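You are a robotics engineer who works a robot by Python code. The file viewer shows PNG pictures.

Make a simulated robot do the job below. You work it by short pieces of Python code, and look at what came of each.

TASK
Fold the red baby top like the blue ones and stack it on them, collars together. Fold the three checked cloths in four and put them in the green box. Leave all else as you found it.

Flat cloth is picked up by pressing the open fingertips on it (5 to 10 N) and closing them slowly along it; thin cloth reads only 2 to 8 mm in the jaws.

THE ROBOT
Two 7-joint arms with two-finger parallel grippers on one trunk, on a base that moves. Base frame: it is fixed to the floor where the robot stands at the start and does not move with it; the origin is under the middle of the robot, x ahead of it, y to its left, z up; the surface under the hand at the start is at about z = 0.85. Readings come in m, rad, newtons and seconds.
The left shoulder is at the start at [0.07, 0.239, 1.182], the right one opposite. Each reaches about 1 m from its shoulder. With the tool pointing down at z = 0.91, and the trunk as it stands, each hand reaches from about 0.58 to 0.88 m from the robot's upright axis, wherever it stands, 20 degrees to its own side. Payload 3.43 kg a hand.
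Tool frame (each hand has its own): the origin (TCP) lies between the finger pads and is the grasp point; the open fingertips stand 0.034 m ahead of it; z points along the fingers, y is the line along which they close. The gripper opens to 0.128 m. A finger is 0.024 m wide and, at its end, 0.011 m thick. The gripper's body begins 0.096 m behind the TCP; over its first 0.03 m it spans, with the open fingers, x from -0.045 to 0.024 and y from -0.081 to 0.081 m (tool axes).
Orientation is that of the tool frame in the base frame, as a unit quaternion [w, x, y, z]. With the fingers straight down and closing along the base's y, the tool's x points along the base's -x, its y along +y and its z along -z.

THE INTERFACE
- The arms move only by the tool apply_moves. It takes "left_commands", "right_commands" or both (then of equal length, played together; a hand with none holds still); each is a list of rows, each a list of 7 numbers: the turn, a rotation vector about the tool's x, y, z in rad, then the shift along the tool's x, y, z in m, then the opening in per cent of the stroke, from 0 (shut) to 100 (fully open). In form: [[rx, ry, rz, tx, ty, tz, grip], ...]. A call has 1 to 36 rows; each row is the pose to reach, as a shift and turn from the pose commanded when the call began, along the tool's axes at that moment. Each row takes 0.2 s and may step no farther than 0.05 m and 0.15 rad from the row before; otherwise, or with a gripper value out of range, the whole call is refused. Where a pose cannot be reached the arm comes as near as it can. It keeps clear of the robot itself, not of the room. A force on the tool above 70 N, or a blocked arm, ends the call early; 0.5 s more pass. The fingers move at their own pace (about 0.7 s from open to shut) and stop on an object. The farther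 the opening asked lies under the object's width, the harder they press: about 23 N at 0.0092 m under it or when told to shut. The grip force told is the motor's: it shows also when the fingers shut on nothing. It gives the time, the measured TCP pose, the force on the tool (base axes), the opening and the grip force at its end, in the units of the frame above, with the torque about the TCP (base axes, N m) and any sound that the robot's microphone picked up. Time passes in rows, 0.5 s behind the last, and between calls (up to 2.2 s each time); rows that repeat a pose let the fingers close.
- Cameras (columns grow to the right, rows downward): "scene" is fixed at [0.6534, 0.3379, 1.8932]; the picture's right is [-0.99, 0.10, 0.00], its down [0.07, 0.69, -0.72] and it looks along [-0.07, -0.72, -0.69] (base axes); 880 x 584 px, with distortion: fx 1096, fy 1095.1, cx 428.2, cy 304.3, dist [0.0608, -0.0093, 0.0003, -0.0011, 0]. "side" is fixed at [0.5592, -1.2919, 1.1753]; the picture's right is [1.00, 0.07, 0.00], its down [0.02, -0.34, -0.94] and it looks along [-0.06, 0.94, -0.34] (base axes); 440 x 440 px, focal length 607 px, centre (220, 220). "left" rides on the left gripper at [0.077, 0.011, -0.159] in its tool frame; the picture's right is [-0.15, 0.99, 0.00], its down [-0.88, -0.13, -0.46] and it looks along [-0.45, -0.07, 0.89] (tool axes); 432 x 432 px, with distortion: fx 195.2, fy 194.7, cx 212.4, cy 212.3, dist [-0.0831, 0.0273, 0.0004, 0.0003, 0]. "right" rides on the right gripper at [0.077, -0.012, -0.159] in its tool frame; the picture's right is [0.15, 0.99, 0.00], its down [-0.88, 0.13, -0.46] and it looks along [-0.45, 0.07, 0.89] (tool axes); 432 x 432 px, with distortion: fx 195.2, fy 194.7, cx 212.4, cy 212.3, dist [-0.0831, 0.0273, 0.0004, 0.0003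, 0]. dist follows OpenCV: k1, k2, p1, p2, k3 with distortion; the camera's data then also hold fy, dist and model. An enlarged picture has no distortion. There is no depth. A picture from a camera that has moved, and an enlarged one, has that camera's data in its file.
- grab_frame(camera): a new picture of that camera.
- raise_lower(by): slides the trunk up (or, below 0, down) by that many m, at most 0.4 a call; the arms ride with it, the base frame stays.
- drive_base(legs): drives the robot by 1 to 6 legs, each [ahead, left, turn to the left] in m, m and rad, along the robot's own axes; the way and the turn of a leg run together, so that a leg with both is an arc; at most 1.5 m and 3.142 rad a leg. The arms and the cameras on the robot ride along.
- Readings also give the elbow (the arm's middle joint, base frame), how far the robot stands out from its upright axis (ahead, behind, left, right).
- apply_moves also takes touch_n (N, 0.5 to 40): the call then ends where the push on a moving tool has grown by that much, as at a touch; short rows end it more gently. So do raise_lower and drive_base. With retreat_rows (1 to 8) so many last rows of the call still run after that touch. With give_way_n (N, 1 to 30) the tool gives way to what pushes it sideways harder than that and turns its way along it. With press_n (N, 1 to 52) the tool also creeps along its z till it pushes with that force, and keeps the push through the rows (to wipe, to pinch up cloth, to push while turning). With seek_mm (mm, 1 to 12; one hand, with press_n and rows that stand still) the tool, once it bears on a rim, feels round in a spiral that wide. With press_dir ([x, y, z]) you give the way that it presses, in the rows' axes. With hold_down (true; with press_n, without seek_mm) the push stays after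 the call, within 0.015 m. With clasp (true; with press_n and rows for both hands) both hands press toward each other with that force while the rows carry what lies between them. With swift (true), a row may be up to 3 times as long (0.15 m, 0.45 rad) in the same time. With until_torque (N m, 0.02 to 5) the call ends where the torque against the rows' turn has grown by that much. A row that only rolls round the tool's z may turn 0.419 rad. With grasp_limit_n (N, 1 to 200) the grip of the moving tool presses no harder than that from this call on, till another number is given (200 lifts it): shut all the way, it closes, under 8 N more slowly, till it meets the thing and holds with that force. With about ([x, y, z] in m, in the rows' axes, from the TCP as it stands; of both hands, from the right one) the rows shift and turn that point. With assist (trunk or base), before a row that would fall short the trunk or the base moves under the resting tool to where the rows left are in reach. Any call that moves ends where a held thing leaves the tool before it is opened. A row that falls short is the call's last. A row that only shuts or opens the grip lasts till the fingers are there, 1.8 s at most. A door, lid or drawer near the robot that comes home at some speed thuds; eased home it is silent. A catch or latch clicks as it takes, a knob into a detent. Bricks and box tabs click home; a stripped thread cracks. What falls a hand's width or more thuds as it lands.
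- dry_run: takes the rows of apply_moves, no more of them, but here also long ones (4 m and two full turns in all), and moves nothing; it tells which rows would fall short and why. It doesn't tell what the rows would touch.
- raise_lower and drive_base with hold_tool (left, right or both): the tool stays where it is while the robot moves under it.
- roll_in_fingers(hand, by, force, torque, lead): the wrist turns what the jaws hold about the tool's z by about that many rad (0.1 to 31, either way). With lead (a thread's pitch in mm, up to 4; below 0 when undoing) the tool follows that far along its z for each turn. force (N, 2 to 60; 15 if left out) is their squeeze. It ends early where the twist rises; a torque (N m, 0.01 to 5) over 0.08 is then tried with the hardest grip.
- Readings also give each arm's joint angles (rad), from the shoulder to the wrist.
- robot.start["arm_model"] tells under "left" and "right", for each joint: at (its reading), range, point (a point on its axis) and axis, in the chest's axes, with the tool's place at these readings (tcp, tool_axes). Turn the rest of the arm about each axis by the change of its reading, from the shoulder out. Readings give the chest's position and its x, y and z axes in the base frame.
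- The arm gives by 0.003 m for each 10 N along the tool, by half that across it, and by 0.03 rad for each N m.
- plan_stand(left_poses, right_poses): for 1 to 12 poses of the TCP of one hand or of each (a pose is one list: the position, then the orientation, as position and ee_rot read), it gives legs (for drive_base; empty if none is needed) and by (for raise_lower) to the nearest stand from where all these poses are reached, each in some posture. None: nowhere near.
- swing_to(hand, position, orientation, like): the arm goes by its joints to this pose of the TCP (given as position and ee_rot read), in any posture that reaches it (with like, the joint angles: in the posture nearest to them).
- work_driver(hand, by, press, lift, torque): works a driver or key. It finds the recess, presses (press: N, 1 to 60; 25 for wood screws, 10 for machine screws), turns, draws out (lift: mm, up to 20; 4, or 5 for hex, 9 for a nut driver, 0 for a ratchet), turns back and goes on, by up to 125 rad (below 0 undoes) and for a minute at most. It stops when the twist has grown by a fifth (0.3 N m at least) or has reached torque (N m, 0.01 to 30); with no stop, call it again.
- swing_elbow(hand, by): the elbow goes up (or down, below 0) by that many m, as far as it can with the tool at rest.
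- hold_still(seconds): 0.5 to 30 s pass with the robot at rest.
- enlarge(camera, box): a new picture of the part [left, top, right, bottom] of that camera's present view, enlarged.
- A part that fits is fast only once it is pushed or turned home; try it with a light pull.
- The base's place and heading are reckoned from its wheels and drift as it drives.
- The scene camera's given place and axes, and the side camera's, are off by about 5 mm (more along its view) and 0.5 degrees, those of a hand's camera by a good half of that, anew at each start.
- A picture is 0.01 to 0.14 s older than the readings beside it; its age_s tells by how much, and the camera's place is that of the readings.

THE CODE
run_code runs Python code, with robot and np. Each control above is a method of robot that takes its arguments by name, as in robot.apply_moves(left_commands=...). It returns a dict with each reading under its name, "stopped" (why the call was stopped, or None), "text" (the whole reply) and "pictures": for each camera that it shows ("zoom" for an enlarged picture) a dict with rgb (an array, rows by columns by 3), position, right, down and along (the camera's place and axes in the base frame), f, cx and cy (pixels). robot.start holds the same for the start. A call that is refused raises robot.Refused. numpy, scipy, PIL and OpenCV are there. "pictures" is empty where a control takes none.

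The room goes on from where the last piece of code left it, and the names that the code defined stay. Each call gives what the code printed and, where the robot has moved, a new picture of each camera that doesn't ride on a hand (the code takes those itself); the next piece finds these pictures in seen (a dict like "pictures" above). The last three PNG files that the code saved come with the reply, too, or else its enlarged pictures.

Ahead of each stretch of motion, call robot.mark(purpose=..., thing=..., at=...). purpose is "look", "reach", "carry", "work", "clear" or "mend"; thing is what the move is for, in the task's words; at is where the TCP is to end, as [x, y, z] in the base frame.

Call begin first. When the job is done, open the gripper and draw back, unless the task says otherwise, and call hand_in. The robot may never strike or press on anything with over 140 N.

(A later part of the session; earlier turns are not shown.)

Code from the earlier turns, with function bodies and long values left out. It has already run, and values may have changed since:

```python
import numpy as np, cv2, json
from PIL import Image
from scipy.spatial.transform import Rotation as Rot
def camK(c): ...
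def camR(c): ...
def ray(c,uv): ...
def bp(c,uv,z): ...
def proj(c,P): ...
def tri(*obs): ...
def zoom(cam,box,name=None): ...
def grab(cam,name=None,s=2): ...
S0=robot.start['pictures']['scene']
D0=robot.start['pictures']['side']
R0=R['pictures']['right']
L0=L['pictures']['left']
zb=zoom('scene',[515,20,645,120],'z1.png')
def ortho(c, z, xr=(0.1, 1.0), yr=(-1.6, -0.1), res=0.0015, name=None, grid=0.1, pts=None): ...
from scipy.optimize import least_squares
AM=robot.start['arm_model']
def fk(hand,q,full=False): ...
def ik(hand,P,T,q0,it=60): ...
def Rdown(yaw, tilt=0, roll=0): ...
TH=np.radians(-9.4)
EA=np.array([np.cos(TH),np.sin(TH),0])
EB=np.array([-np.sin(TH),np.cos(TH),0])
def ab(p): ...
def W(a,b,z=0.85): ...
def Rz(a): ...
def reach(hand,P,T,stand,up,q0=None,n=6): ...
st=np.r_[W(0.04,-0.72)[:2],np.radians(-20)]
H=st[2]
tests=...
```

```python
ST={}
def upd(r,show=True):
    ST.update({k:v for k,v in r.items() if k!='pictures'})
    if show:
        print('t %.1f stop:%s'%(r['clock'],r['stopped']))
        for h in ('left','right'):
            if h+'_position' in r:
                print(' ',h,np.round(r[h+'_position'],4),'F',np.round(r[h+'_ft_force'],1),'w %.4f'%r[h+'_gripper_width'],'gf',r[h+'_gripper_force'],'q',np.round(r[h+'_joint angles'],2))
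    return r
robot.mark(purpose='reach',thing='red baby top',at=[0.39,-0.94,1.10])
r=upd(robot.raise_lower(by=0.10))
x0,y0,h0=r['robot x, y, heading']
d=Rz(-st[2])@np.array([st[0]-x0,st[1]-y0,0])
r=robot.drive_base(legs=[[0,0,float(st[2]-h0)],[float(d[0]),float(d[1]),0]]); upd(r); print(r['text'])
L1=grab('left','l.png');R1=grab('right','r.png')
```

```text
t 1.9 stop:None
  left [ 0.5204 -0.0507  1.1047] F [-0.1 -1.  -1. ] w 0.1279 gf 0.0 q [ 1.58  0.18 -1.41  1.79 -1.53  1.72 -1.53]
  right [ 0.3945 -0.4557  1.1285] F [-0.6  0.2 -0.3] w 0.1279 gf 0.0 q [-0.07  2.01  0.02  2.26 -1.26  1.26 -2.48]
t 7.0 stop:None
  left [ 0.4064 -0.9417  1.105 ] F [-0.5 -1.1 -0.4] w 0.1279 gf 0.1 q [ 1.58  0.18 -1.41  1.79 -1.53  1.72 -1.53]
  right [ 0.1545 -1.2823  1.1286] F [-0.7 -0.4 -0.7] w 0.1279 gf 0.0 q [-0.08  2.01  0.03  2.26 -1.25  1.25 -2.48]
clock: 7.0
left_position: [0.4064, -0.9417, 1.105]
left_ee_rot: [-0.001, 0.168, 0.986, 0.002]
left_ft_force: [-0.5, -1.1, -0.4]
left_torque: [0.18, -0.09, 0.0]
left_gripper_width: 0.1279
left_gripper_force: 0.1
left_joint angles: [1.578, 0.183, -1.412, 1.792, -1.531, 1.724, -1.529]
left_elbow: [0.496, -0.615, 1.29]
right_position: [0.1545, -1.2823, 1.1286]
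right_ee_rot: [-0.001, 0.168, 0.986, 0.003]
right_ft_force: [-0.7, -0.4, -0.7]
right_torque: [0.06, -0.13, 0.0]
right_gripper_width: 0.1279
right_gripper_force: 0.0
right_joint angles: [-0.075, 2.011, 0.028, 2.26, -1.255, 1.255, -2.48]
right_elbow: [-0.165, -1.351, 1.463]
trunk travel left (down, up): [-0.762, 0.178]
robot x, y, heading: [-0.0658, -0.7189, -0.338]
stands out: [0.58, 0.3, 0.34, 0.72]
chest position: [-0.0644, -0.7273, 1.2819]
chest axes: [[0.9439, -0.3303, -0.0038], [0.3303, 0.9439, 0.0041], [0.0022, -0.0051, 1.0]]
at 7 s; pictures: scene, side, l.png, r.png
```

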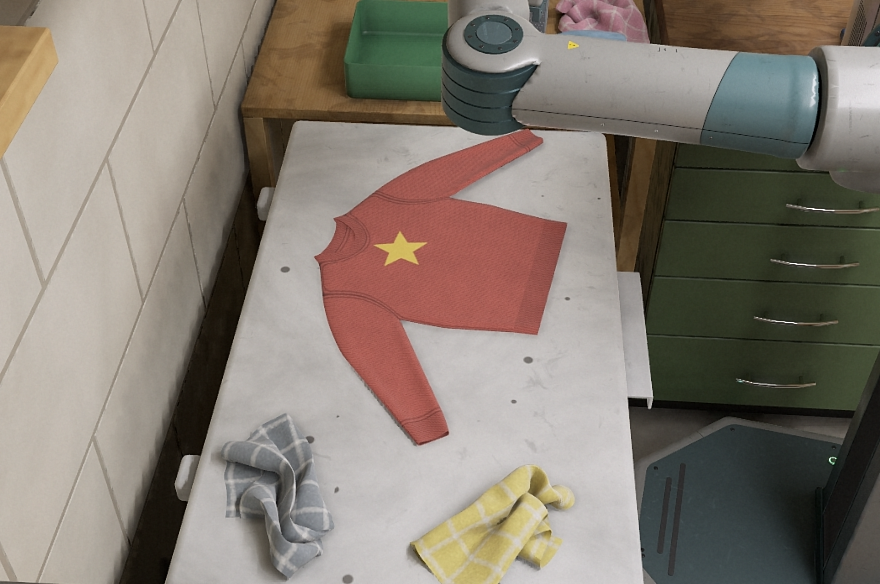

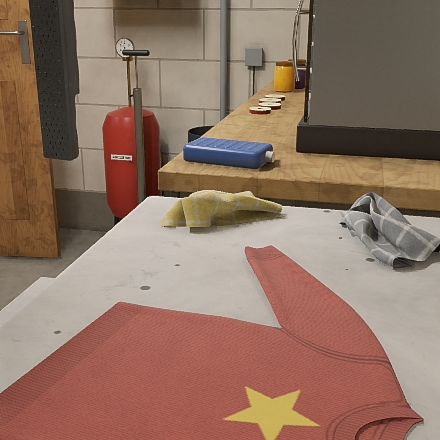

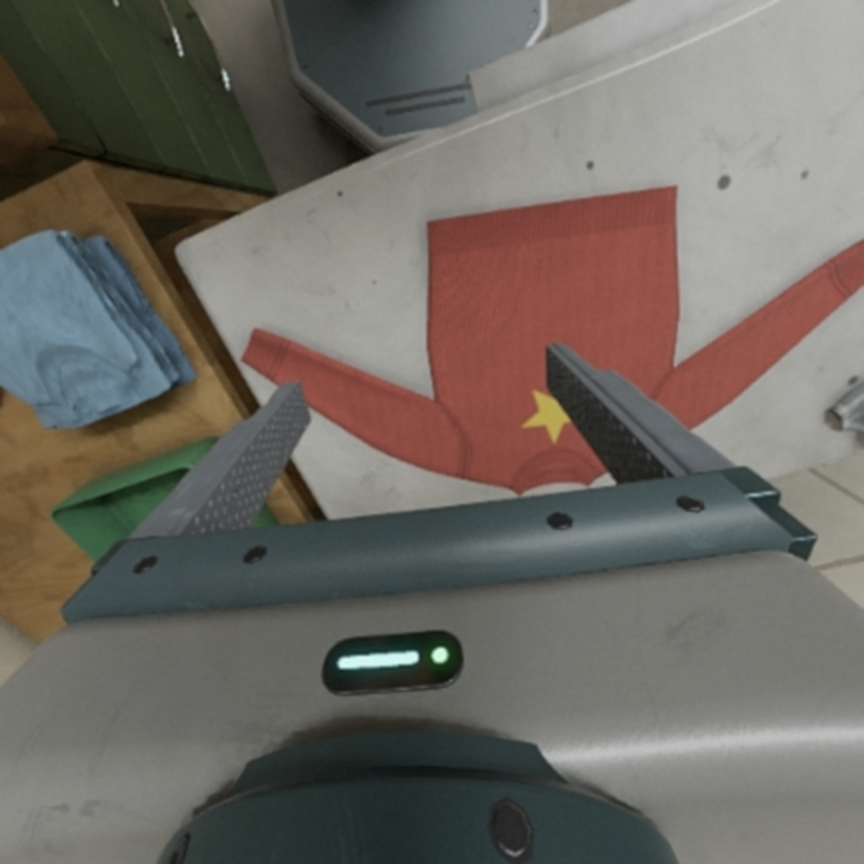

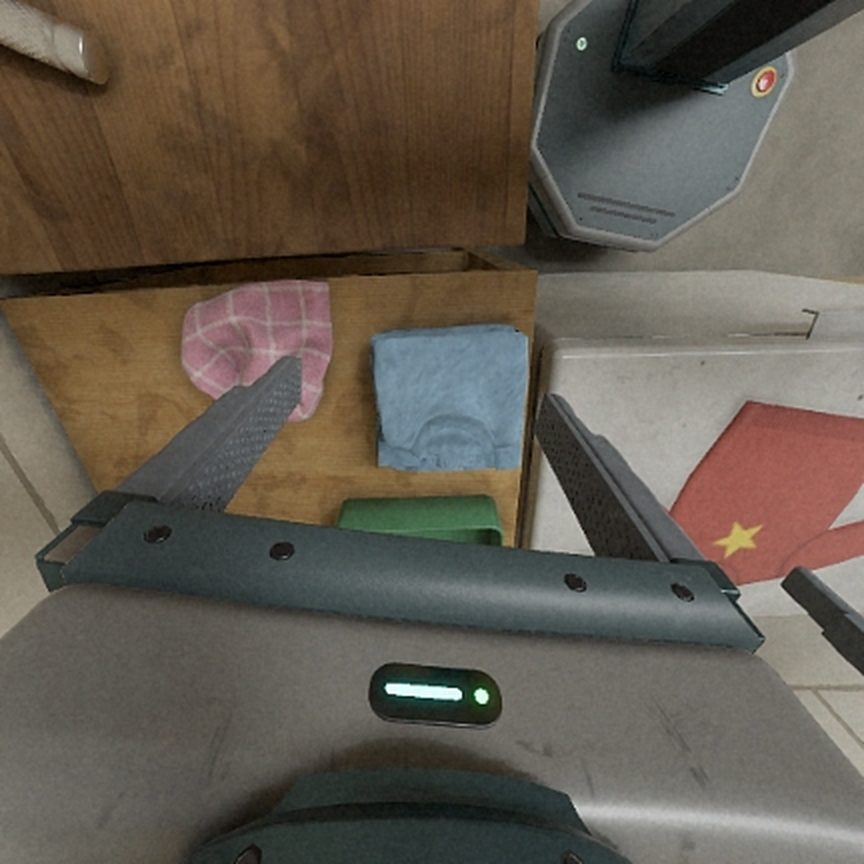

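```python
S1=seen['scene'];D1=seen['side']
zr=zoom('right',[176,150,276,250],'z1.png')
zl=zoom('left',[0,105,110,225],'z2.png')
zp=zoom('right',[80,125,180,225],'z3.png')
for z in (zr,zl): print({a:(b if a!='rgb' else b.shape) for a,b in z.items()})
def spot(c,uv,r=6):
    g=c['rgb'].astype(float).mean(2);u,v=int(round(uv[0])),int(round(uv[1]))
    p=g[v-r:v+r+1,u-r:u+r+1];w=np.clip(np.median(p)-p-12,0,None)
    yy,xx=np.mgrid[-r:r+1,-r:r+1]
    return np.array([u+(w*xx).sum()/w.sum(),v+(w*yy).sum()/w.sum()])
for s,l in [((528,359),(362,91)),((514,401),(402.5,87.5)),((567,298),(295,82.5)),((598,198),(170,96.5))]:
    a=bp(S1,spot(S1,s),.848);b=bp(L1,spot(L1,l,5),.848);print(a,b,b-a)
for s,l in [((538,334),(338.5,93)),((567,222),(214,111))]:
    a=bp(S1,s,.85);b=bp(L1,l,.85);print(a,b,b-a)
```

```text
{'position': array([ 0.0784, -1.2679,  1.2871]), 'right': array([0.1886, 0.982 , 0.0045]), 'down': array([ 0.8747, -0.1701,  0.4538]), 'along': array([ 0.4465, -0.0817, -0.8911]), 'f': 829.2, 'cx': 156.7, 'cy': 269.7, 'age_s': 0.042, 'rgb': (432, 432, 3)}
{'position': array([ 0.338 , -0.906 ,  1.2644]), 'right': array([0.4655, 0.885 , 0.0021]), 'down': array([ 0.7885, -0.4158,  0.4532]), 'along': array([ 0.402 , -0.2095, -0.8914]), 'f': 656.3, 'cx': 773.5, 'cy': 386.6, 'age_s': 0.038, 'rgb': (432, 432, 3)}
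[ 0.4245 -0.6344  0.848 ] [ 0.4275 -0.6318  0.848 ] [0.003  0.0026 0.    ]
[ 0.4546 -0.5647  0.848 ] [ 0.4563 -0.5618  0.848 ] [ 0.0017  0.0029 -0.    ]
[ 0.351 -0.745  0.848] [ 0.3571 -0.7436  0.848 ] [ 0.006   0.0014 -0.    ]
[ 0.2602 -0.9609  0.848 ] [ 0.271  -0.9611  0.848 ] [ 0.0108 -0.0003 -0.    ]
[ 0.4035 -0.6778  0.85  ] [ 0.4112 -0.674   0.85  ] [0.0077 0.0039 0.    ]
[ 0.3199 -0.9067  0.85  ] [ 0.333 -0.899  0.85 ] [0.0131 0.0077 0.    ]
at 7 s; pictures: z1.png, z2.png, z3.png
```

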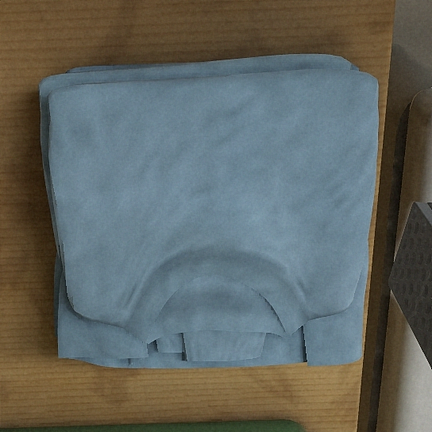

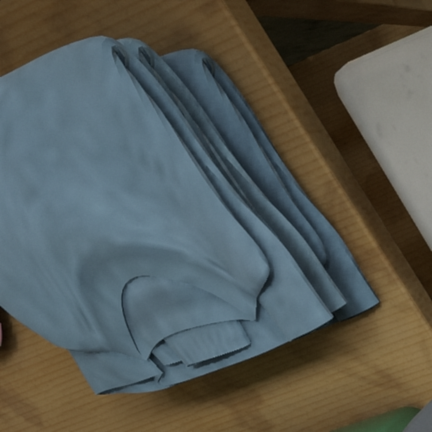

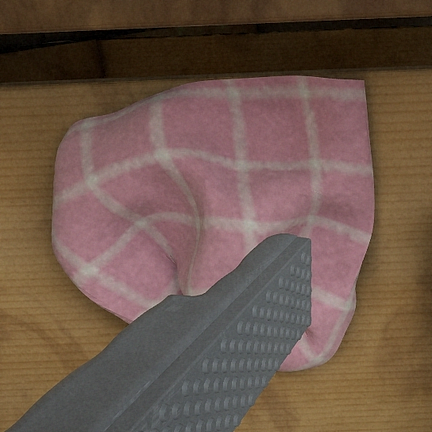

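```python
for n,r_,l_,s_ in [('hem+b',(362,362),(333,318),(173,386)),('collar+b',(303,322),(256,320),(222,300)),('collar-b',(147,343),(148,360),(222,155)),('hem-b',(58,358),(98,393),(192,77)),('cuff',(186,360),(188,366),(185,188)),('cuff2',(261,358),(250,343),(182,277))]:
    X,e=tri((zr,r_),(zl,l_));X2,e2=tri((zb,s_),(zl,l_));X3,e3=tri((zb,s_),(zr,r_));print(n,X,ab(X),e,'|',X2,e2,'|',X3,e3)
X,e=tri((zb,(139,524)),(zl,(379,302)));print('bottom',X,ab(X),e)
print('pink corner',tri((zp,(364,80)),(zb,(836,177))))
print('wood corner',tri((R1,(268.5,135)),(L1,(44,80.5))))
for z in (0.88,0.9,0.92):
    print(z,ab(bp(zr,[(50,90),(378,80),(362,362),(58,358)],z)).round(3).tolist())
```

```text
hem+b [ 0.3437 -1.201   0.9039] [ 0.5353 -1.1287] [0.0041, 0.0041] | [ 0.334  -1.1842  0.914 ] [0.0077, 0.0077] | [ 0.333  -1.1993  0.9081] [0.0111, 0.0111]
collar+b [ 0.3184 -1.2336  0.9057] [ 0.5156 -1.165 ] [0.0032, 0.0032] | [ 0.3147 -1.2179  0.9199] [0.0079, 0.0079] | [ 0.308  -1.2308  0.9103] [0.0041, 0.0041]
collar-b [ 0.3102 -1.3154  0.9058] [ 0.5209 -1.247 ] [0.0018, 0.0018] | [ 0.3052 -1.2744  0.9339] [0.0079, 0.0079] | [ 0.2977 -1.3106  0.9139] [0.009, 0.009]
hem-b [ 0.3113 -1.3651  0.9035] [ 0.53   -1.2959] [0.0023, 0.0023] | [ 0.3079 -1.3061  0.9417] [0.0072, 0.0072] | [ 0.2982 -1.3584  0.9131] [0.0093, 0.0093]
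cuff [ 0.3243 -1.2965  0.9068] [ 0.5317 -1.2261] [0.0019, 0.0019] | [ 0.3182 -1.2597  0.9325] [0.0076, 0.0076] | [ 0.3118 -1.2924  0.9144] [0.0089, 0.0089]
cuff2 [ 0.3316 -1.2556  0.9038] [ 0.5323 -1.1846] [0.003, 0.003] | [ 0.3236 -1.2307  0.9206] [0.0077, 0.0077] | [ 0.3202 -1.2528  0.9096] [0.01, 0.01]
bottom [ 0.3397 -1.191   0.8638] [ 0.5296 -1.1195] [0.0079, 0.0079]
pink corner (array([ 0.0957, -1.3696,  0.8577]), [0.0131, 0.0131])
wood corner (array([ 0.1366, -1.1541,  0.8486]), [0.0026, 0.0026])
0.88 [[0.39, -1.292], [0.39, -1.13], [0.556, -1.123], [0.548, -1.3]]
0.9 [[0.385, -1.289], [0.384, -1.135], [0.542, -1.129], [0.535, -1.297]]
0.92 [[0.38, -1.287], [0.379, -1.14], [0.529, -1.134], [0.522, -1.294]]
at 7 s; pictures: none, as the robot has not moved
```

```python
def crop(c,box,name,s=6,marks=None):
    l,t,r,b=box; im=cv2.resize(c['rgb'][t:b,l:r],None,fx=s,fy=s,interpolation=cv2.INTER_CUBIC)
    if marks is not None:
        for m in marks: cv2.drawMarker(im,(int((m[0]-l+.5)*s),int((m[1]-t+.5)*s)),(0,255,0),cv2.MARKER_CROSS,14,1)
    if name: Image.fromarray(im).save(name)
    return im
def redmask(c):
    f=c['rgb'].astype(float); return (f[...,0]-f[...,1])/(f.sum(2)/3+10)
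def corner(c,uv,w=4):
    g=redmask(c).astype(np.float32); p=np.array([[uv]],np.float32)
    return cv2.cornerSubPix(g,p,(w,w),(-1,-1),(3,40,0.001))[0,0].astype(float)
F={ # name: {view: pixel}
'hemL':dict(S=(538,334),D=(120,302),L1=(338,93),R0=(85.5,154)),
'hemR':dict(S=(567,222),L1=(214,111),R1=(374,200.5)),
'pitL':dict(S=(402,320),D=(281,328),L1=(337,184)),
'pitR':dict(S=(448,198),L1=(216.5,198)),
'cufLi':dict(S=(449,433),D=(245,247),R0=(172,231.5)),
'cufLo':dict(S=(419,445),D=(273,246),R0=(177,248)),
'cufRi':dict(S=(528,129),L1=(121,180)),
}
V=dict(S=S0,D=D0,L1=L1,R1=R1,R0=R0,L0=L0)
V['S']=S1
del F['cufRi']
for n in F:
    for v in F[n]:
        p=corner(V[v],F[n][v],3); print(n,v,F[n][v],p.round(1)); F[n][v]=p if np.linalg.norm(p-F[n][v])<2 else np.array(F[n][v],float)
SP={'s1':dict(S=(528,359),D=(145,288),L1=(362,91),R0=(111,167.5)),'s2':dict(S=(514,401),D=(177,265),L1=(402.5,87.5)),'s3':dict(S=(567,298),D=(58,331),L1=(295,82.5),R0=(41.5,115.5)),'s4':dict(S=(598,198),L1=(170,96.5),R1=(308,180))}
for n in SP:
    F[n]={}
    for v in SP[n]:
        p=spot(V[v],SP[n][v],6 if n=='s1' else 4); print(n,v,SP[n][v],p.round(1)); F[n][v]=p
a=crop(R1,(260,150,432,300),None,3);b=crop(L1,(100,60,432,260),None,3)
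Image.fromarray(a).save('a.png');Image.fromarray(b).save('b.png')
```

```text
hemL S (538, 334) [536.6 334. ]
hemL D (120, 302) [118.4 301.6]
hemL L1 (338, 93) [337.5  92.8]
hemL R0 (85.5, 154) [ 85.4 153.9]
hemR S (567, 222) [566.3 223. ]
hemR L1 (214, 111) [213.7 110.9]
hemR R1 (374, 200.5) [373.3 200.1]
pitL S (402, 320) [399.4 319.6]
pitL D (281, 328) [281.5 327.6]
pitL L1 (337, 184) [336.5 183.6]
pitR S (448, 198) [448.5 196.5]
pitR L1 (216.5, 198) [216.5 199.7]
cufLi S (449, 433) [448.5 432.8]
cufLi D (245, 247) [244.9 246.4]
cufLi R0 (172, 231.5) [171.  231.5]
cufLo S (419, 445) [418.7 444.8]
cufLo D (273, 246) [271.1 245. ]
cufLo R0 (177, 248) [176.5 247.3]
s1 S (528, 359) [527.8 359.6]
s1 D (145, 288) [144.8 287.5]
s1 L1 (362, 91) [361.4  90.7]
s1 R0 (111, 167.5) [110.7 167.2]
s2 S (514, 401) [513.4 401.2]
s2 D (177, 265) [176.9 264.7]
s2 L1 (402.5, 87.5) [401.8  86.9]
s3 S (567, 298) [566.9 298.2]
s3 D (58, 331) [ 56.9 331.8]
s3 L1 (295, 82.5) [294.6  82.2]
s3 R0 (41.5, 115.5) [ 41.2 115. ]
s4 S (598, 198) [598.5 198.2]
s4 L1 (170, 96.5) [169.5  96.4]
code10:11: RuntimeWarning: invalid value encountered in scalar divide
  return np.array([u+(w*xx).sum()/w.sum(),v+(w*yy).sum()/w.sum()])
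s4 R1 (308, 180) [nan nan]
at 7 s; pictures: a.png, b.png
```

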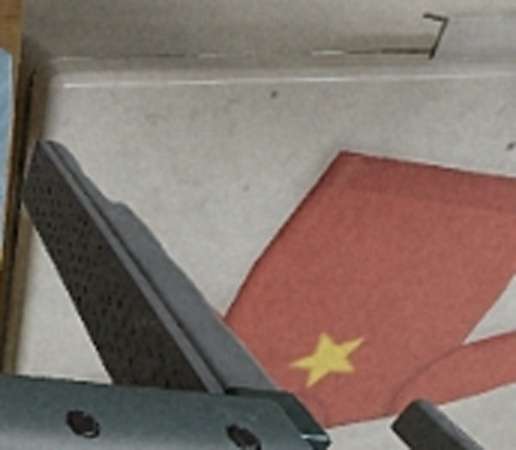

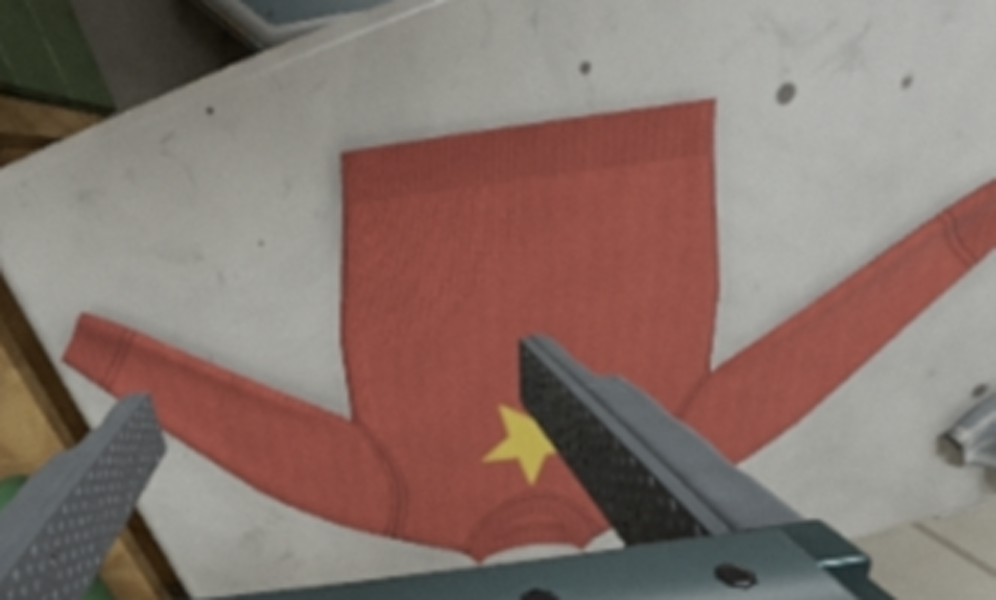

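```python
F['s4']['R1']=spot(R1,(351,181),4); F['s3']['R1']=np.array([430.,198.3])
FZ={n:(0.852 if n[0] in 'hpc' else 0.849,0.003) for n in F}
# stack / table points seen in zooms
V.update(zr=zr,zl=zl,zb=zb,zp=zp)
KIND=dict(S='scene',D='side',L1='left',R1='right',R0='right0',L0='left0',zr='right',zl='left',zb='scene',zp='right')
SIG=dict(zr=2.5,zl=2.5,zb=4,zp=2.5)
for n,r_,l_,s_ in [('b1',(362,362),(333,318),(173,386)),('b2',(303,322),(256,320),(222,300)),('b3',(147,343),(148,360),(222,155)),('b4',(58,358),(98,393),(192,77)),('b5',(186,360),(188,366),(185,188)),('b6',(261,358),(250,343),(182,277))]:
    F[n]=dict(zr=r_,zl=l_,zb=s_)
F['b7']=dict(zb=(139,524),zl=(379,302)); F['pk']=dict(zp=(364,80),zb=(836,177))
KNOWN=[]  # (view, pixel, point in odometry frame, sigma)
CAL=np.zeros(27)
def fix(c,kind,x=None):
    x=CAL if x is None else x
    i={'scene':0,'side':6,'left':12,'right':18}[kind.rstrip('0')]
    M=camR(c); p=np.array(c['position'])+x[i:i+3]@M; M=Rot.from_rotvec(x[i+3:i+6]).as_matrix()@M
    if kind not in ('left','right'):
        o=np.array([-0.066,-0.719,0]);Q=Rz(x[26]);p=Q@(p-o)+o+np.array([x[24],x[25],0]);M=M@Q.T
    d=dict(c);d.update(position=p,right=M[0],down=M[1],along=M[2]);return d
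def BA(verbose=True):
    global CAL,PTS
    names=list(F);X0=[]
    for n in names:
        X0.append(tri(*[(fix(V[v],KIND[v]),F[n][v]) for v in F[n]])[0])
    pri=np.r_[[.005,.005,.01],[.009]*3,[.005,.005,.01],[.009]*3,[.003,.003,.005],[.005]*3,[.003,.003,.005],[.005]*3,.02,.02,.03]
    def res(x,det=False):
        cs={v:fix(V[v],KIND[v],x[:27]) for v in V};X=x[27:].reshape(-1,3);r=[x[:27]/pri];D={}
        for v in V:
            idx=[i for i,n in enumerate(names) if v in F[n]]
            if idx:
                e=proj(cs[v],X[idx])-np.array([F[names[i]][v] for i in idx],float);r.append(e.ravel()/SIG.get(v,0.7));D[v]={names[i]:k.round(1).tolist() for i,k in zip(idx,e)}
        for i,n in enumerate(names):
            if n in FZ: r.append([(X[i,2]-FZ[n][0])/FZ[n][1]])
        for v,px,P,sg in KNOWN:
            e=proj(cs[v],P)-px;r.append(e/sg);D.setdefault('known',[]).append(e.round(1).tolist())
        return D if det else np.concatenate(r)
    s=least_squares(res,np.r_[CAL,np.ravel(X0)],loss='soft_l1',x_scale=0.005)
    CAL=s.x[:27];PTS=dict(zip(names,s.x[27:].reshape(-1,3)))
    if verbose:
        print(CAL[:24].reshape(4,6),CAL[24:]);
        for v,d in res(s.x,True).items(): print(v,d)
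        for n in PTS: print(n,PTS[n])
BA()
Sc=fix(S1,'scene')
ortho(Sc,0.852,xr=(0.25,0.85),yr=(-1.25,-0.45),res=0.0008,name='o2.png',grid=0.05);
```

```text
[[ 0.0015 -0.002  -0.0006  0.0006  0.0017  0.0015]
 [-0.0018 -0.0004  0.0064  0.002  -0.0022 -0.0042]
 [ 0.0008  0.0019  0.0018  0.0026  0.0013  0.0012]
 [-0.0006 -0.0005 -0.0023 -0.0016  0.0006  0.004 ]] [ 0.0079 -0.0088  0.0217]
S {'hemL': [0.3, -0.1], 'hemR': [-0.0, 0.2], 'pitL': [-1.3, -0.2], 'pitR': [0.3, 0.1], 'cufLi': [0.4, -0.1], 'cufLo': [-0.1, -0.1], 's1': [0.1, 0.1], 's2': [0.1, 0.0], 's3': [-0.2, -0.1], 's4': [0.1, 0.1]}
D {'hemL': [2.5, 0.1], 'pitL': [-0.3, -0.1], 'cufLi': [0.1, 0.5], 'cufLo': [-0.0, -0.1], 's1': [-0.1, -0.2], 's2': [0.0, -0.2], 's3': [-0.5, 0.0]}
L1 {'hemL': [0.2, -0.4], 'hemR': [-0.1, -0.1], 'pitL': [-0.1, -0.6], 'pitR': [0.0, 0.5], 's1': [-0.0, 0.3], 's2': [-0.1, 0.1], 's3': [0.2, 0.2], 's4': [-0.2, 0.2]}
R1 {'hemR': [-0.2, 0.2], 's3': [0.0, -0.2], 's4': [0.2, -0.0]}
R0 {'hemL': [-0.5, -0.4], 'cufLi': [0.3, 0.8], 'cufLo': [0.1, -0.2], 's1': [-0.1, -0.1], 's3': [0.1, 0.3]}
zr {'b1': [0.7, -6.5], 'b2': [-1.7, 18.2], 'b3': [-0.0, 0.7], 'b4': [0.2, -0.3], 'b5': [0.0, 0.5], 'b6': [0.5, -2.4]}
zl {'b1': [0.1, 0.3], 'b2': [2.4, -2.0], 'b3': [-0.6, 0.0], 'b4': [-0.4, 1.1], 'b5': [-0.5, 0.0], 'b6': [0.1, 0.8], 'b7': [-0.1, -1.0]}
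zb {'b1': [-2.5, -2.1], 'b2': [3.6, -0.7], 'b3': [0.2, 1.4], 'b4': [0.3, 1.0], 'b5': [0.1, 1.1], 'b6': [-1.1, -1.2], 'b7': [-1.0, -0.4], 'pk': [-0.3, -0.1]}
zp {'pk': [0.0, -0.2]}
hemL [ 0.4124 -0.6779  0.8508]
hemR [ 0.3356 -0.9011  0.8548]
pitL [ 0.593  -0.7196  0.8499]
pitR [ 0.504  -0.9814  0.852 ]
cufLi [ 0.5458 -0.514   0.8543]
cufLo [ 0.5839 -0.5003  0.8513]
s1 [ 0.4308 -0.6343  0.8481]
s2 [ 0.4592 -0.5644  0.8476]
s3 [ 0.3606 -0.7458  0.8492]
s4 [ 0.2748 -0.9629  0.8494]
b1 [ 0.3442 -1.2016  0.9007]
b2 [ 0.3239 -1.2346  0.9071]
b3 [ 0.3121 -1.3172  0.9045]
b4 [ 0.3134 -1.3674  0.9019]
b5 [ 0.3261 -1.2981  0.9055]
b6 [ 0.3332 -1.2568  0.9017]
b7 [ 0.3497 -1.2063  0.8508]
pk [ 0.1061 -1.3783  0.8521]
at 7 s; pictures: o2.png
```

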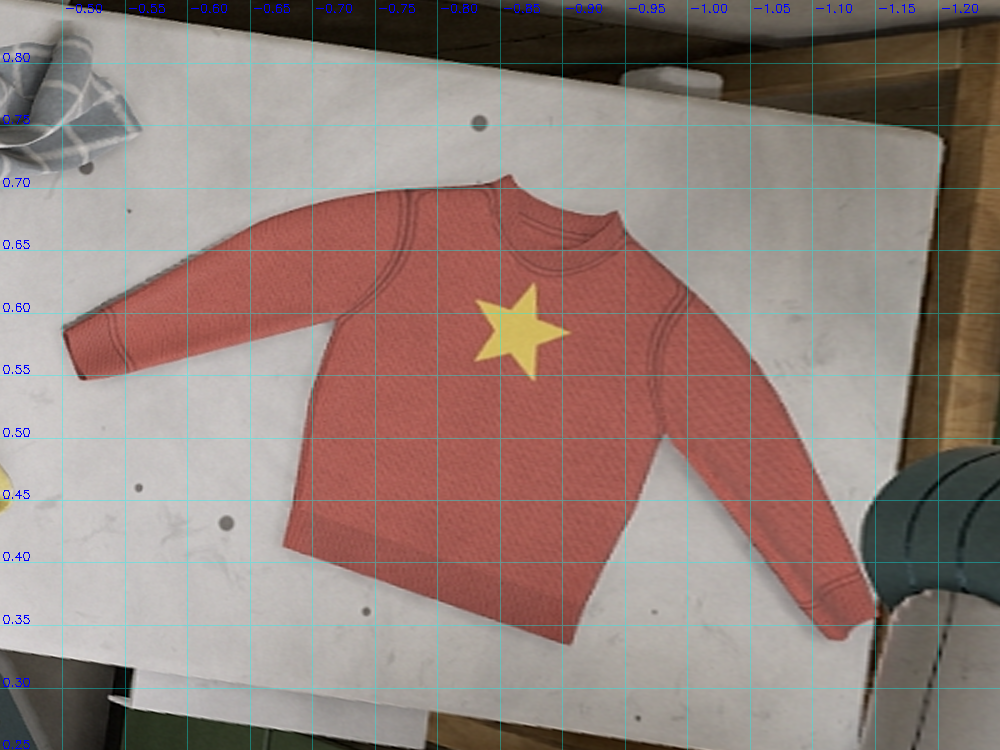

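```python
from scipy.interpolate import CubicSpline, PchipInterpolator
from scipy.spatial.transform import RotationSpline, Slerp
ZT=0.8485; TIP=0.034
TH=np.radians(-8.15); EA=np.array([np.cos(TH),np.sin(TH),0]); EB=np.array([-np.sin(TH),np.cos(TH),0])
O=np.array([-0.0658,-0.7189,0]);HD=-0.338
ER=np.array([np.cos(HD),np.sin(HD),0]);ES=np.array([-np.sin(HD),np.cos(HD),0]);EZ=np.array([0,0,1.])
def RS(r,s,h=0.): return O+r*ER+s*ES+(ZT+h)*EZ      # robot-aligned place, h over the table
def rs(p): d=np.array(p,float)-O; return np.array([d@ER,d@ES,d[...,2]-ZT]).T
def ori(psi,lean=0,toward=0):
    # psi: heading of tool x (camera side) from the robot's heading, deg; fingers lean by `lean` deg toward heading `toward`
    a=HD+np.radians(psi);t=HD+np.radians(toward)
    M=Rz(a)@np.diag([1.,-1,-1])
    return Rot.from_rotvec(np.radians(lean)*np.array([np.sin(t),-np.cos(t),0])).as_matrix()@M
def cur(h):
    q=ST[h+'_ee_rot'];M=Rot.from_quat([q[1],q[2],q[3],q[0]]).as_matrix()
    return np.array(ST[h+'_position'],float),M
def tip(h):
    p,M=cur(h);return p+TIP*M[:,2]
GR={'left':100.,'right':100.}
def pct(w): return float(np.clip(w/0.128*100,0,100))
def plan(left=None,right=None,v=0.18,w=0.6,n=None,ease=True,smooth=True,ts=None):
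    # waypoints: (fingertip point, orientation or None, opening in m or None); both hands keep step
    H={h:x for h,x in (('left',left),('right',right)) if x}
    K=max(len(x) for x in H.values());D={}
    for h,x in H.items():
        p,M=cur(h);P=[p+TIP*M[:,2]];Ms=[M];G=[GR[h]]
        for wp in list(x)+[x[-1]]*(K-len(x)):
            wp=tuple(wp)+(None,)*(3-len(wp))
            P.append(P[-1] if wp[0] is None else np.array(wp[0],float));Ms.append(Ms[-1] if wp[1] is None else wp[1]);G.append(G[-1] if wp[2] is None else pct(wp[2]))
        D[h]=(np.array(P),Rot.from_matrix(np.array(Ms)),np.array(G),p,M)
    dt=np.full(K,0.05)
    for h,(P,Rr,G,p,M) in D.items():
        dt=np.maximum(dt,np.maximum(np.linalg.norm(np.diff(P,axis=0),axis=1)/v,(Rr[:-1].inv()*Rr[1:]).magnitude()/w))
    if ts is not None: dt=np.array(ts,float)
    T=np.r_[0,np.cumsum(dt)]
    N=n or int(min(36,max(2,np.ceil(T[-1]/0.2+(1.5 if ease else 0)))))
    while True:
        vel=np.ones(N)
        if ease and N>=5: vel[[0,-1]]=0.4;vel[[1,-2]]=0.8
        tt=np.minimum(np.cumsum(vel)/vel.sum()*T[-1],T[-1]);out={};ok=True;poses={}
        for h,(P,Rr,G,p,M) in D.items():
            Pi=(PchipInterpolator(T,P)(tt) if (smooth and K>1) else np.array([np.interp(tt,T,P[:,i]) for i in range(3)]).T)
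            Ri=Slerp(T,Rr)(tt);Mi=Ri.as_matrix();C=Pi-TIP*Mi[:,:,2]
            rows=np.c_[(Rot.from_matrix(M).inv()*Ri).as_rotvec(),(C-p)@M,np.interp(tt,T,G)]
            Ra=Rot.concatenate([Rot.from_matrix(M),Ri])
            if np.linalg.norm(np.diff(np.r_[[p],C],axis=0),axis=1).max()>0.049 or (Ra[:-1].inv()*Ra[1:]).magnitude().max()>0.147: ok=False
            out[h+'_commands']=rows.tolist();poses[h]=(C,Mi)
        if ok: return out
        N+=1
        if N>36: raise Exception('too long')
def dry(rows):
    r=robot.dry_run(**rows);print('rows',len(list(rows.values())[0]),'|',r['text'][:900]);return r
def run(rows,show=True,**kw):
    r=robot.apply_moves(**rows,**kw)
    for h in ('left','right'):
        if h+'_commands' in rows: GR[h]=rows[h+'_commands'][-1][6]
    upd(r,show)
    if show:
        for h in ('left','right'):
            if h+'_commands' in rows: print('  tip',h,rs(tip(h)))
    return r
def mark(purpose,thing,at): robot.mark(purpose=purpose,thing=thing,at=[round(float(x),4) for x in np.array(at)+[0,0,TIP]])
def scene(): return fix(grab('scene'),'scene')
def side(): return fix(grab('side'),'side')
def hand(h): return fix(grab(h),h)
def top(c,h=0.003,rr=(0.3,0.95),sr=(-0.45,0.45),res=0.001,name=None,grid=0.05,pts=None,lines=None):
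    d=dict(c);Q=Rz(-HD);d['position']=Q@(np.array(c['position'])-O)
    for k in ('right','down','along'): d[k]=Q@np.array(c[k])
    return ortho(d,ZT+h,xr=rr,yr=sr,res=res,name=name,grid=grid,pts=pts)
shL=np.array([0.698,-0.778,ZT]);shR=np.array([0.618,-1.001,ZT]);print(rs(shL),rs(shR))
def dirv(deg): a=HD+np.radians(deg);return np.array([np.cos(a),np.sin(a),0])
gL=shL-0.024*dirv(18)+0.006*dirv(108);gR=shR-0.024*dirv(-18)+0.006*dirv(-108);print(rs(gL),rs(gR))
rows=plan(left=[(gL+0.09*EZ-0.05*ER,ori(-80),0.05),(gL+0.025*EZ,ori(-72),0.036)],right=[(gR+0.12*EZ-0.05*ER,ori(80),0.05),(gR+0.025*EZ,ori(72),0.036)],v=0.2)
dry(rows)
top(Sc,name='o.png',pts=[rs(gL),rs(gR)]);
```

```text
[0.7402 0.1975 0.    ] [ 0.7387 -0.0394  0.    ]
[0.7155 0.1958 0.    ] [ 0.714  -0.0377  0.    ]
rows 20 | right hand would fall short: row 10, 11, 12, 13, 14, 15, 16, 17, 18, 19, 20 (row 10: joint 1, 2 at its end (1 is at the shoulder); short by 0.027 m and 0.087 rad; another posture of the arm reaches the last pose; with assist the robot looks for a place from which the rows are in reach)
at 7 s; pictures: scene, side, o.png
```

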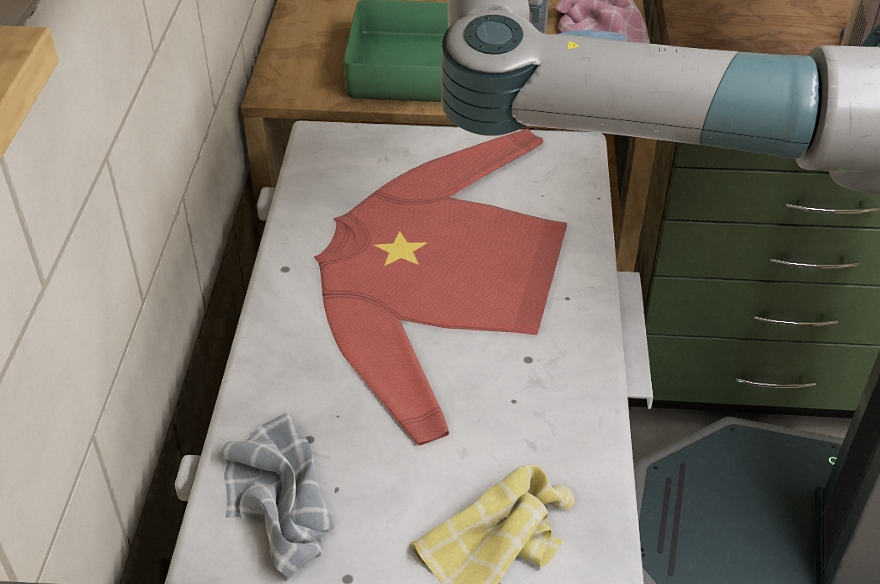

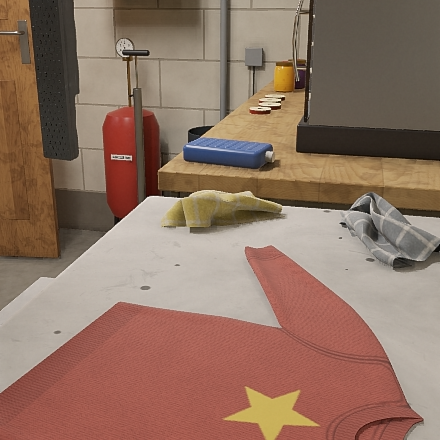

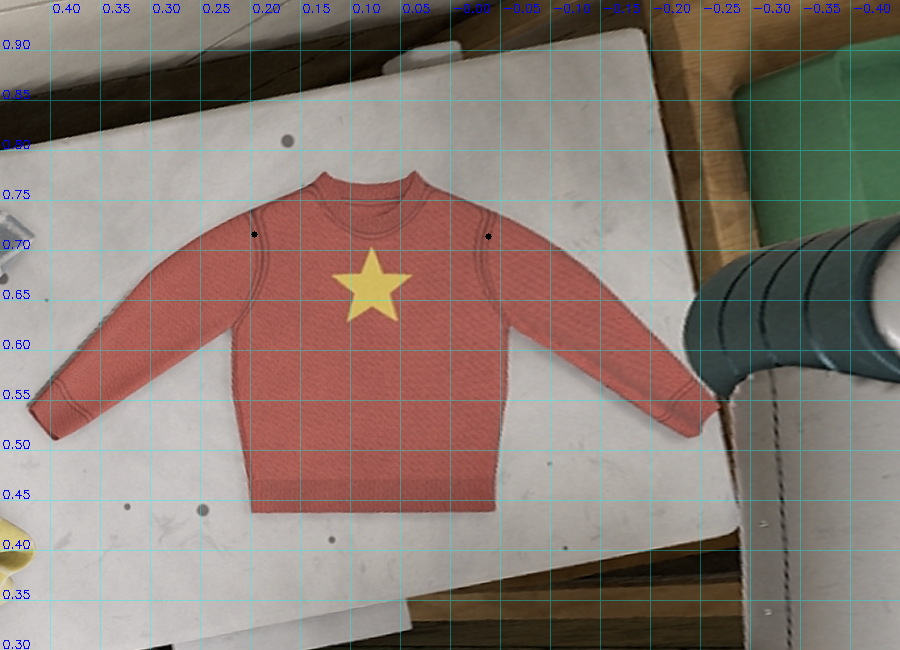

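```python
def chest(): return np.array(ST['chest position']),np.array(ST['chest axes']).T
def ikw(h,Ptip,M,q0=None):
    C,Q=chest();P=np.array(Ptip)-TIP*M[:,2]
    return ik(h,Q.T@(P-C),Q.T@M,ST[h+'_joint angles'] if q0 is None else q0,100)
def fkw(h,q):
    C,Q=chest();P,T,pts,_=fk(h,q,True);return C+Q@P,Q@T,C+pts@Q.T
def quat(M): q=Rot.from_matrix(M).as_quat();return [float(q[3]),float(q[0]),float(q[1]),float(q[2])]
tgt=gR+0.13*EZ-0.04*ER
qR,e=ikw('right',tgt,ori(72),[1.3,0.1,1.4,1.2,1.6,1.6,-0.6]);print(qR,e)
q0=np.array(ST['right_joint angles'])
for t in np.linspace(0,1,9):
    P,T,pts=fkw('right',q0+(qR-q0)*t);print('%.2f'%t,'tip',rs(P+TIP*T[:,2]),ab(P),'z',T[:,2],'elbow',rs(pts[3]))
rowsL=plan(left=[(gL+0.10*EZ-0.04*ER,ori(-80),0.05),(gL+0.03*EZ,ori(-72),0.036)],v=0.2)
dry(rowsL);
```

```text
[ 0.9744 -0.3814  0.0534  1.0581  2.8423  1.9871 -1.1029] 0.07862215956145391
0.00 tip [ 0.3917 -0.4565  0.2488] [ 0.3321 -1.2451] z [ 0.0028  0.0019 -1.    ] elbow [ 0.1173 -0.6321  0.6127]
0.12 tip [ 0.3745 -0.3531  0.2946] [ 0.3351 -1.162 ] z [ 0.1006  0.6337 -0.767 ] elbow [ 0.1002 -0.6687  0.4953]
0.25 tip [ 0.3698 -0.3115  0.4261] [ 0.3398 -1.1322] z [ 0.1164  0.9855 -0.1238] elbow [ 0.1154 -0.6677  0.3732]
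0.38 tip [ 0.3619 -0.396   0.5522] [ 0.3231 -1.2065] z [-0.1314  0.8143  0.5654] elbow [ 0.1608 -0.6291  0.2641]
0.50 tip [ 0.3781 -0.5634  0.5611] [ 0.3165 -1.3514] z [-0.5195  0.2005  0.8307] elbow [ 0.2275 -0.5564  0.1828]
0.62 tip [ 0.4615 -0.683   0.4227] [ 0.3787 -1.461 ] z [-0.7237 -0.4828  0.4931] elbow [ 0.3021 -0.4562  0.1396]
0.75 tip [ 0.607  -0.6297  0.2212] [ 0.5245 -1.4268] z [-0.5538 -0.8093 -0.1959] elbow [ 0.3684 -0.3371  0.1377]
0.88 tip [ 0.7347 -0.3786  0.0865] [ 0.6867 -1.2145] z [-0.1697 -0.5924 -0.7876] elbow [ 0.411  -0.2099  0.1735]
1.00 tip [ 0.7419 -0.027   0.0922] [ 0.7574 -0.8914] z [ 0.0533 -0.0181 -0.9984] elbow [ 0.418  -0.0858  0.2367]
rows 19 | every row is in reach
at 7 s; pictures: scene, side
```

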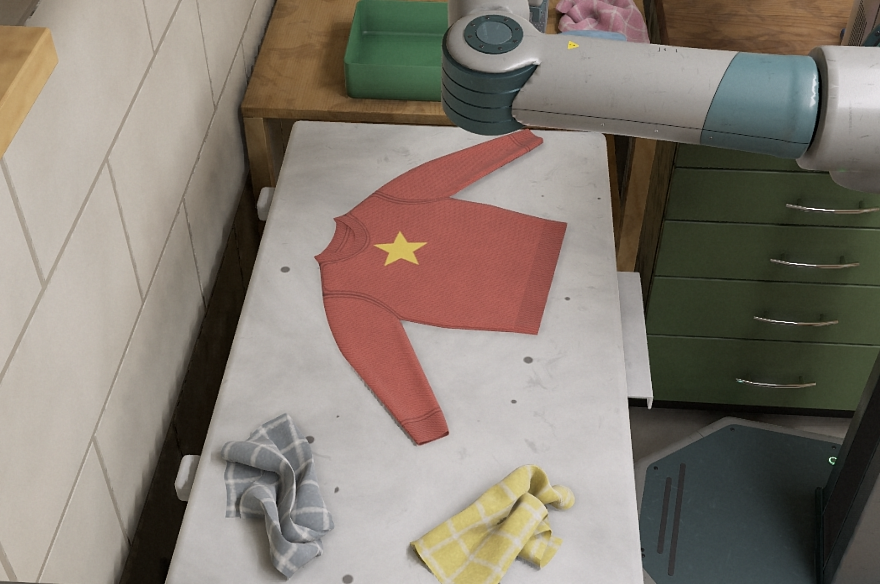

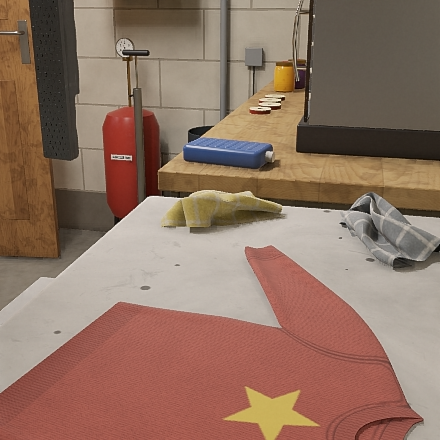

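```python
qR,e=ikw('right',tgt,ori(72),[1.3,0.3,-1.3,1.2,-1.6,1.6,-0.6]);print(qR,e)
for t in np.linspace(0,1,9):
    P,T,pts=fkw('right',q0+(qR-q0)*t);print('%.2f'%t,'tip',rs(P+TIP*T[:,2]),ab(P),'z',T[:,2],'elbow',rs(pts[3]))
```

```text
[ 1.412   0.2518 -1.3936  1.3583 -1.7522  1.6726 -0.1715] 2.6986265239601504e-05
0.00 tip [ 0.3917 -0.4565  0.2488] [ 0.3321 -1.2451] z [ 0.0028  0.0019 -1.    ] elbow [ 0.1173 -0.6321  0.6127]
0.12 tip [ 0.4114 -0.4845  0.2127] [ 0.3434 -1.2803] z [ 0.0968  0.1083 -0.9894] elbow [ 0.0933 -0.6639  0.5242]
0.25 tip [ 0.439  -0.4803  0.162 ] [ 0.3698 -1.2857] z [ 0.1571  0.2227 -0.9622] elbow [ 0.1036 -0.673   0.4314]
0.38 tip [ 0.4781 -0.4411  0.1113] [ 0.4157 -1.2586] z [ 0.174   0.3307 -0.9276] elbow [ 0.1468 -0.659   0.3492]
0.50 tip [ 0.525  -0.3721  0.0742] [ 0.4765 -1.2026] z [ 0.1447  0.4098 -0.9007] elbow [ 0.2153 -0.623   0.2904]
0.62 tip [ 0.5719 -0.2847  0.0582] [ 0.5417 -1.1264] z [ 0.08    0.433  -0.8979] elbow [ 0.2975 -0.5674  0.2633]
0.75 tip [ 0.6125 -0.1927  0.0639] [ 0.6016 -1.0418] z [ 0.0086  0.3766 -0.9263] elbow [ 0.3793 -0.4954  0.2708]
0.88 tip [ 0.6456 -0.1081  0.0883] [ 0.6511 -0.9601] z [-0.0298  0.2292 -0.9729] elbow [ 0.4468 -0.4112  0.3097]
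1.00 tip [ 0.674  -0.0377  0.13  ] [ 0.6906 -0.889 ] z [ 0.0001  0.     -1.    ] elbow [ 0.4891 -0.3195  0.3717]
at 7 s; pictures: none, as the robot has not moved
```

```python
tgt=RS(0.60,-0.10,0.26);Mt=ori(90)
qR,e=ikw('right',tgt,Mt,qR);print(qR,e)
hm=min((lambda P,T,pts:rs(P+TIP*T[:,2])[2])(*fkw('right',q0+(qR-q0)*t)) for t in np.linspace(0,1,21));print('lowest',hm)
assert e<1e-3 and hm>0.13
mark('reach','red baby top',gL+0.03*EZ)
run(rowsL)
mark('reach','red baby top',gR+0.03*EZ)
r=upd(robot.swing_to(hand='right',position=(tgt+TIP*EZ).tolist(),orientation=quat(Mt),like=qR.tolist()))
rows=plan(right=[(gR+0.10*EZ-0.02*ER,ori(76),0.05),(gR+0.03*EZ,ori(72),0.036)],v=0.2)
d=dry(rows)
if 'every row' in d['text']: run(rows)
L2=grab('left','l.png');R2=grab('right','r.png')
```

```text
[ 1.5575  0.4412 -1.2871  1.703  -1.5465  1.8499 -0.306 ] 1.4998812914680152e-05
lowest 0.1541409566377181
t 12.2 stop:None
  left [ 0.6738 -0.7698  0.9131] F [-0.1 -0.4 -0.5] w 0.0363 gf 0.1 q [ 1.31  0.49 -1.46  1.27 -1.78  1.49 -0.48]
  right [ 0.1549 -1.2804  1.129 ] F [-0.4 -0.1  0.1] w 0.1279 gf 0.0 q [-0.07  2.    0.02  2.26 -1.26  1.26 -2.48]
  tip left [0.7146 0.1972 0.0306]
t 18.0 stop:None
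  left [ 0.6741 -0.7687  0.9132] F [ 0.3 -0.8 -0.6] w 0.0363 gf 0.2 q [ 1.32  0.49 -1.49  1.28 -1.77  1.47 -0.47]
  right [ 0.4671 -1.0121  1.1423] F [ 0.  -0.2 -0.2] w 0.1279 gf 0.1 q [ 1.56  0.46 -1.29  1.73 -1.54  1.84 -0.3 ]
rows 9 | every row is in reach
t 20.4 stop:None
  left [ 0.6742 -0.7683  0.9133] F [-0.2 -1.5 -0.1] w 0.0363 gf 0.1 q [ 1.33  0.49 -1.49  1.28 -1.76  1.47 -0.47]
  right [ 0.5954 -0.9926  0.9127] F [-0.5  0.1  0.1] w 0.0363 gf 0.0 q [ 1.37  0.19 -1.57  1.13 -1.74  1.45 -0.3 ]
  tip right [ 0.7146 -0.0391  0.0302]
at 20 s; pictures: scene, side, l.png, r.png
```

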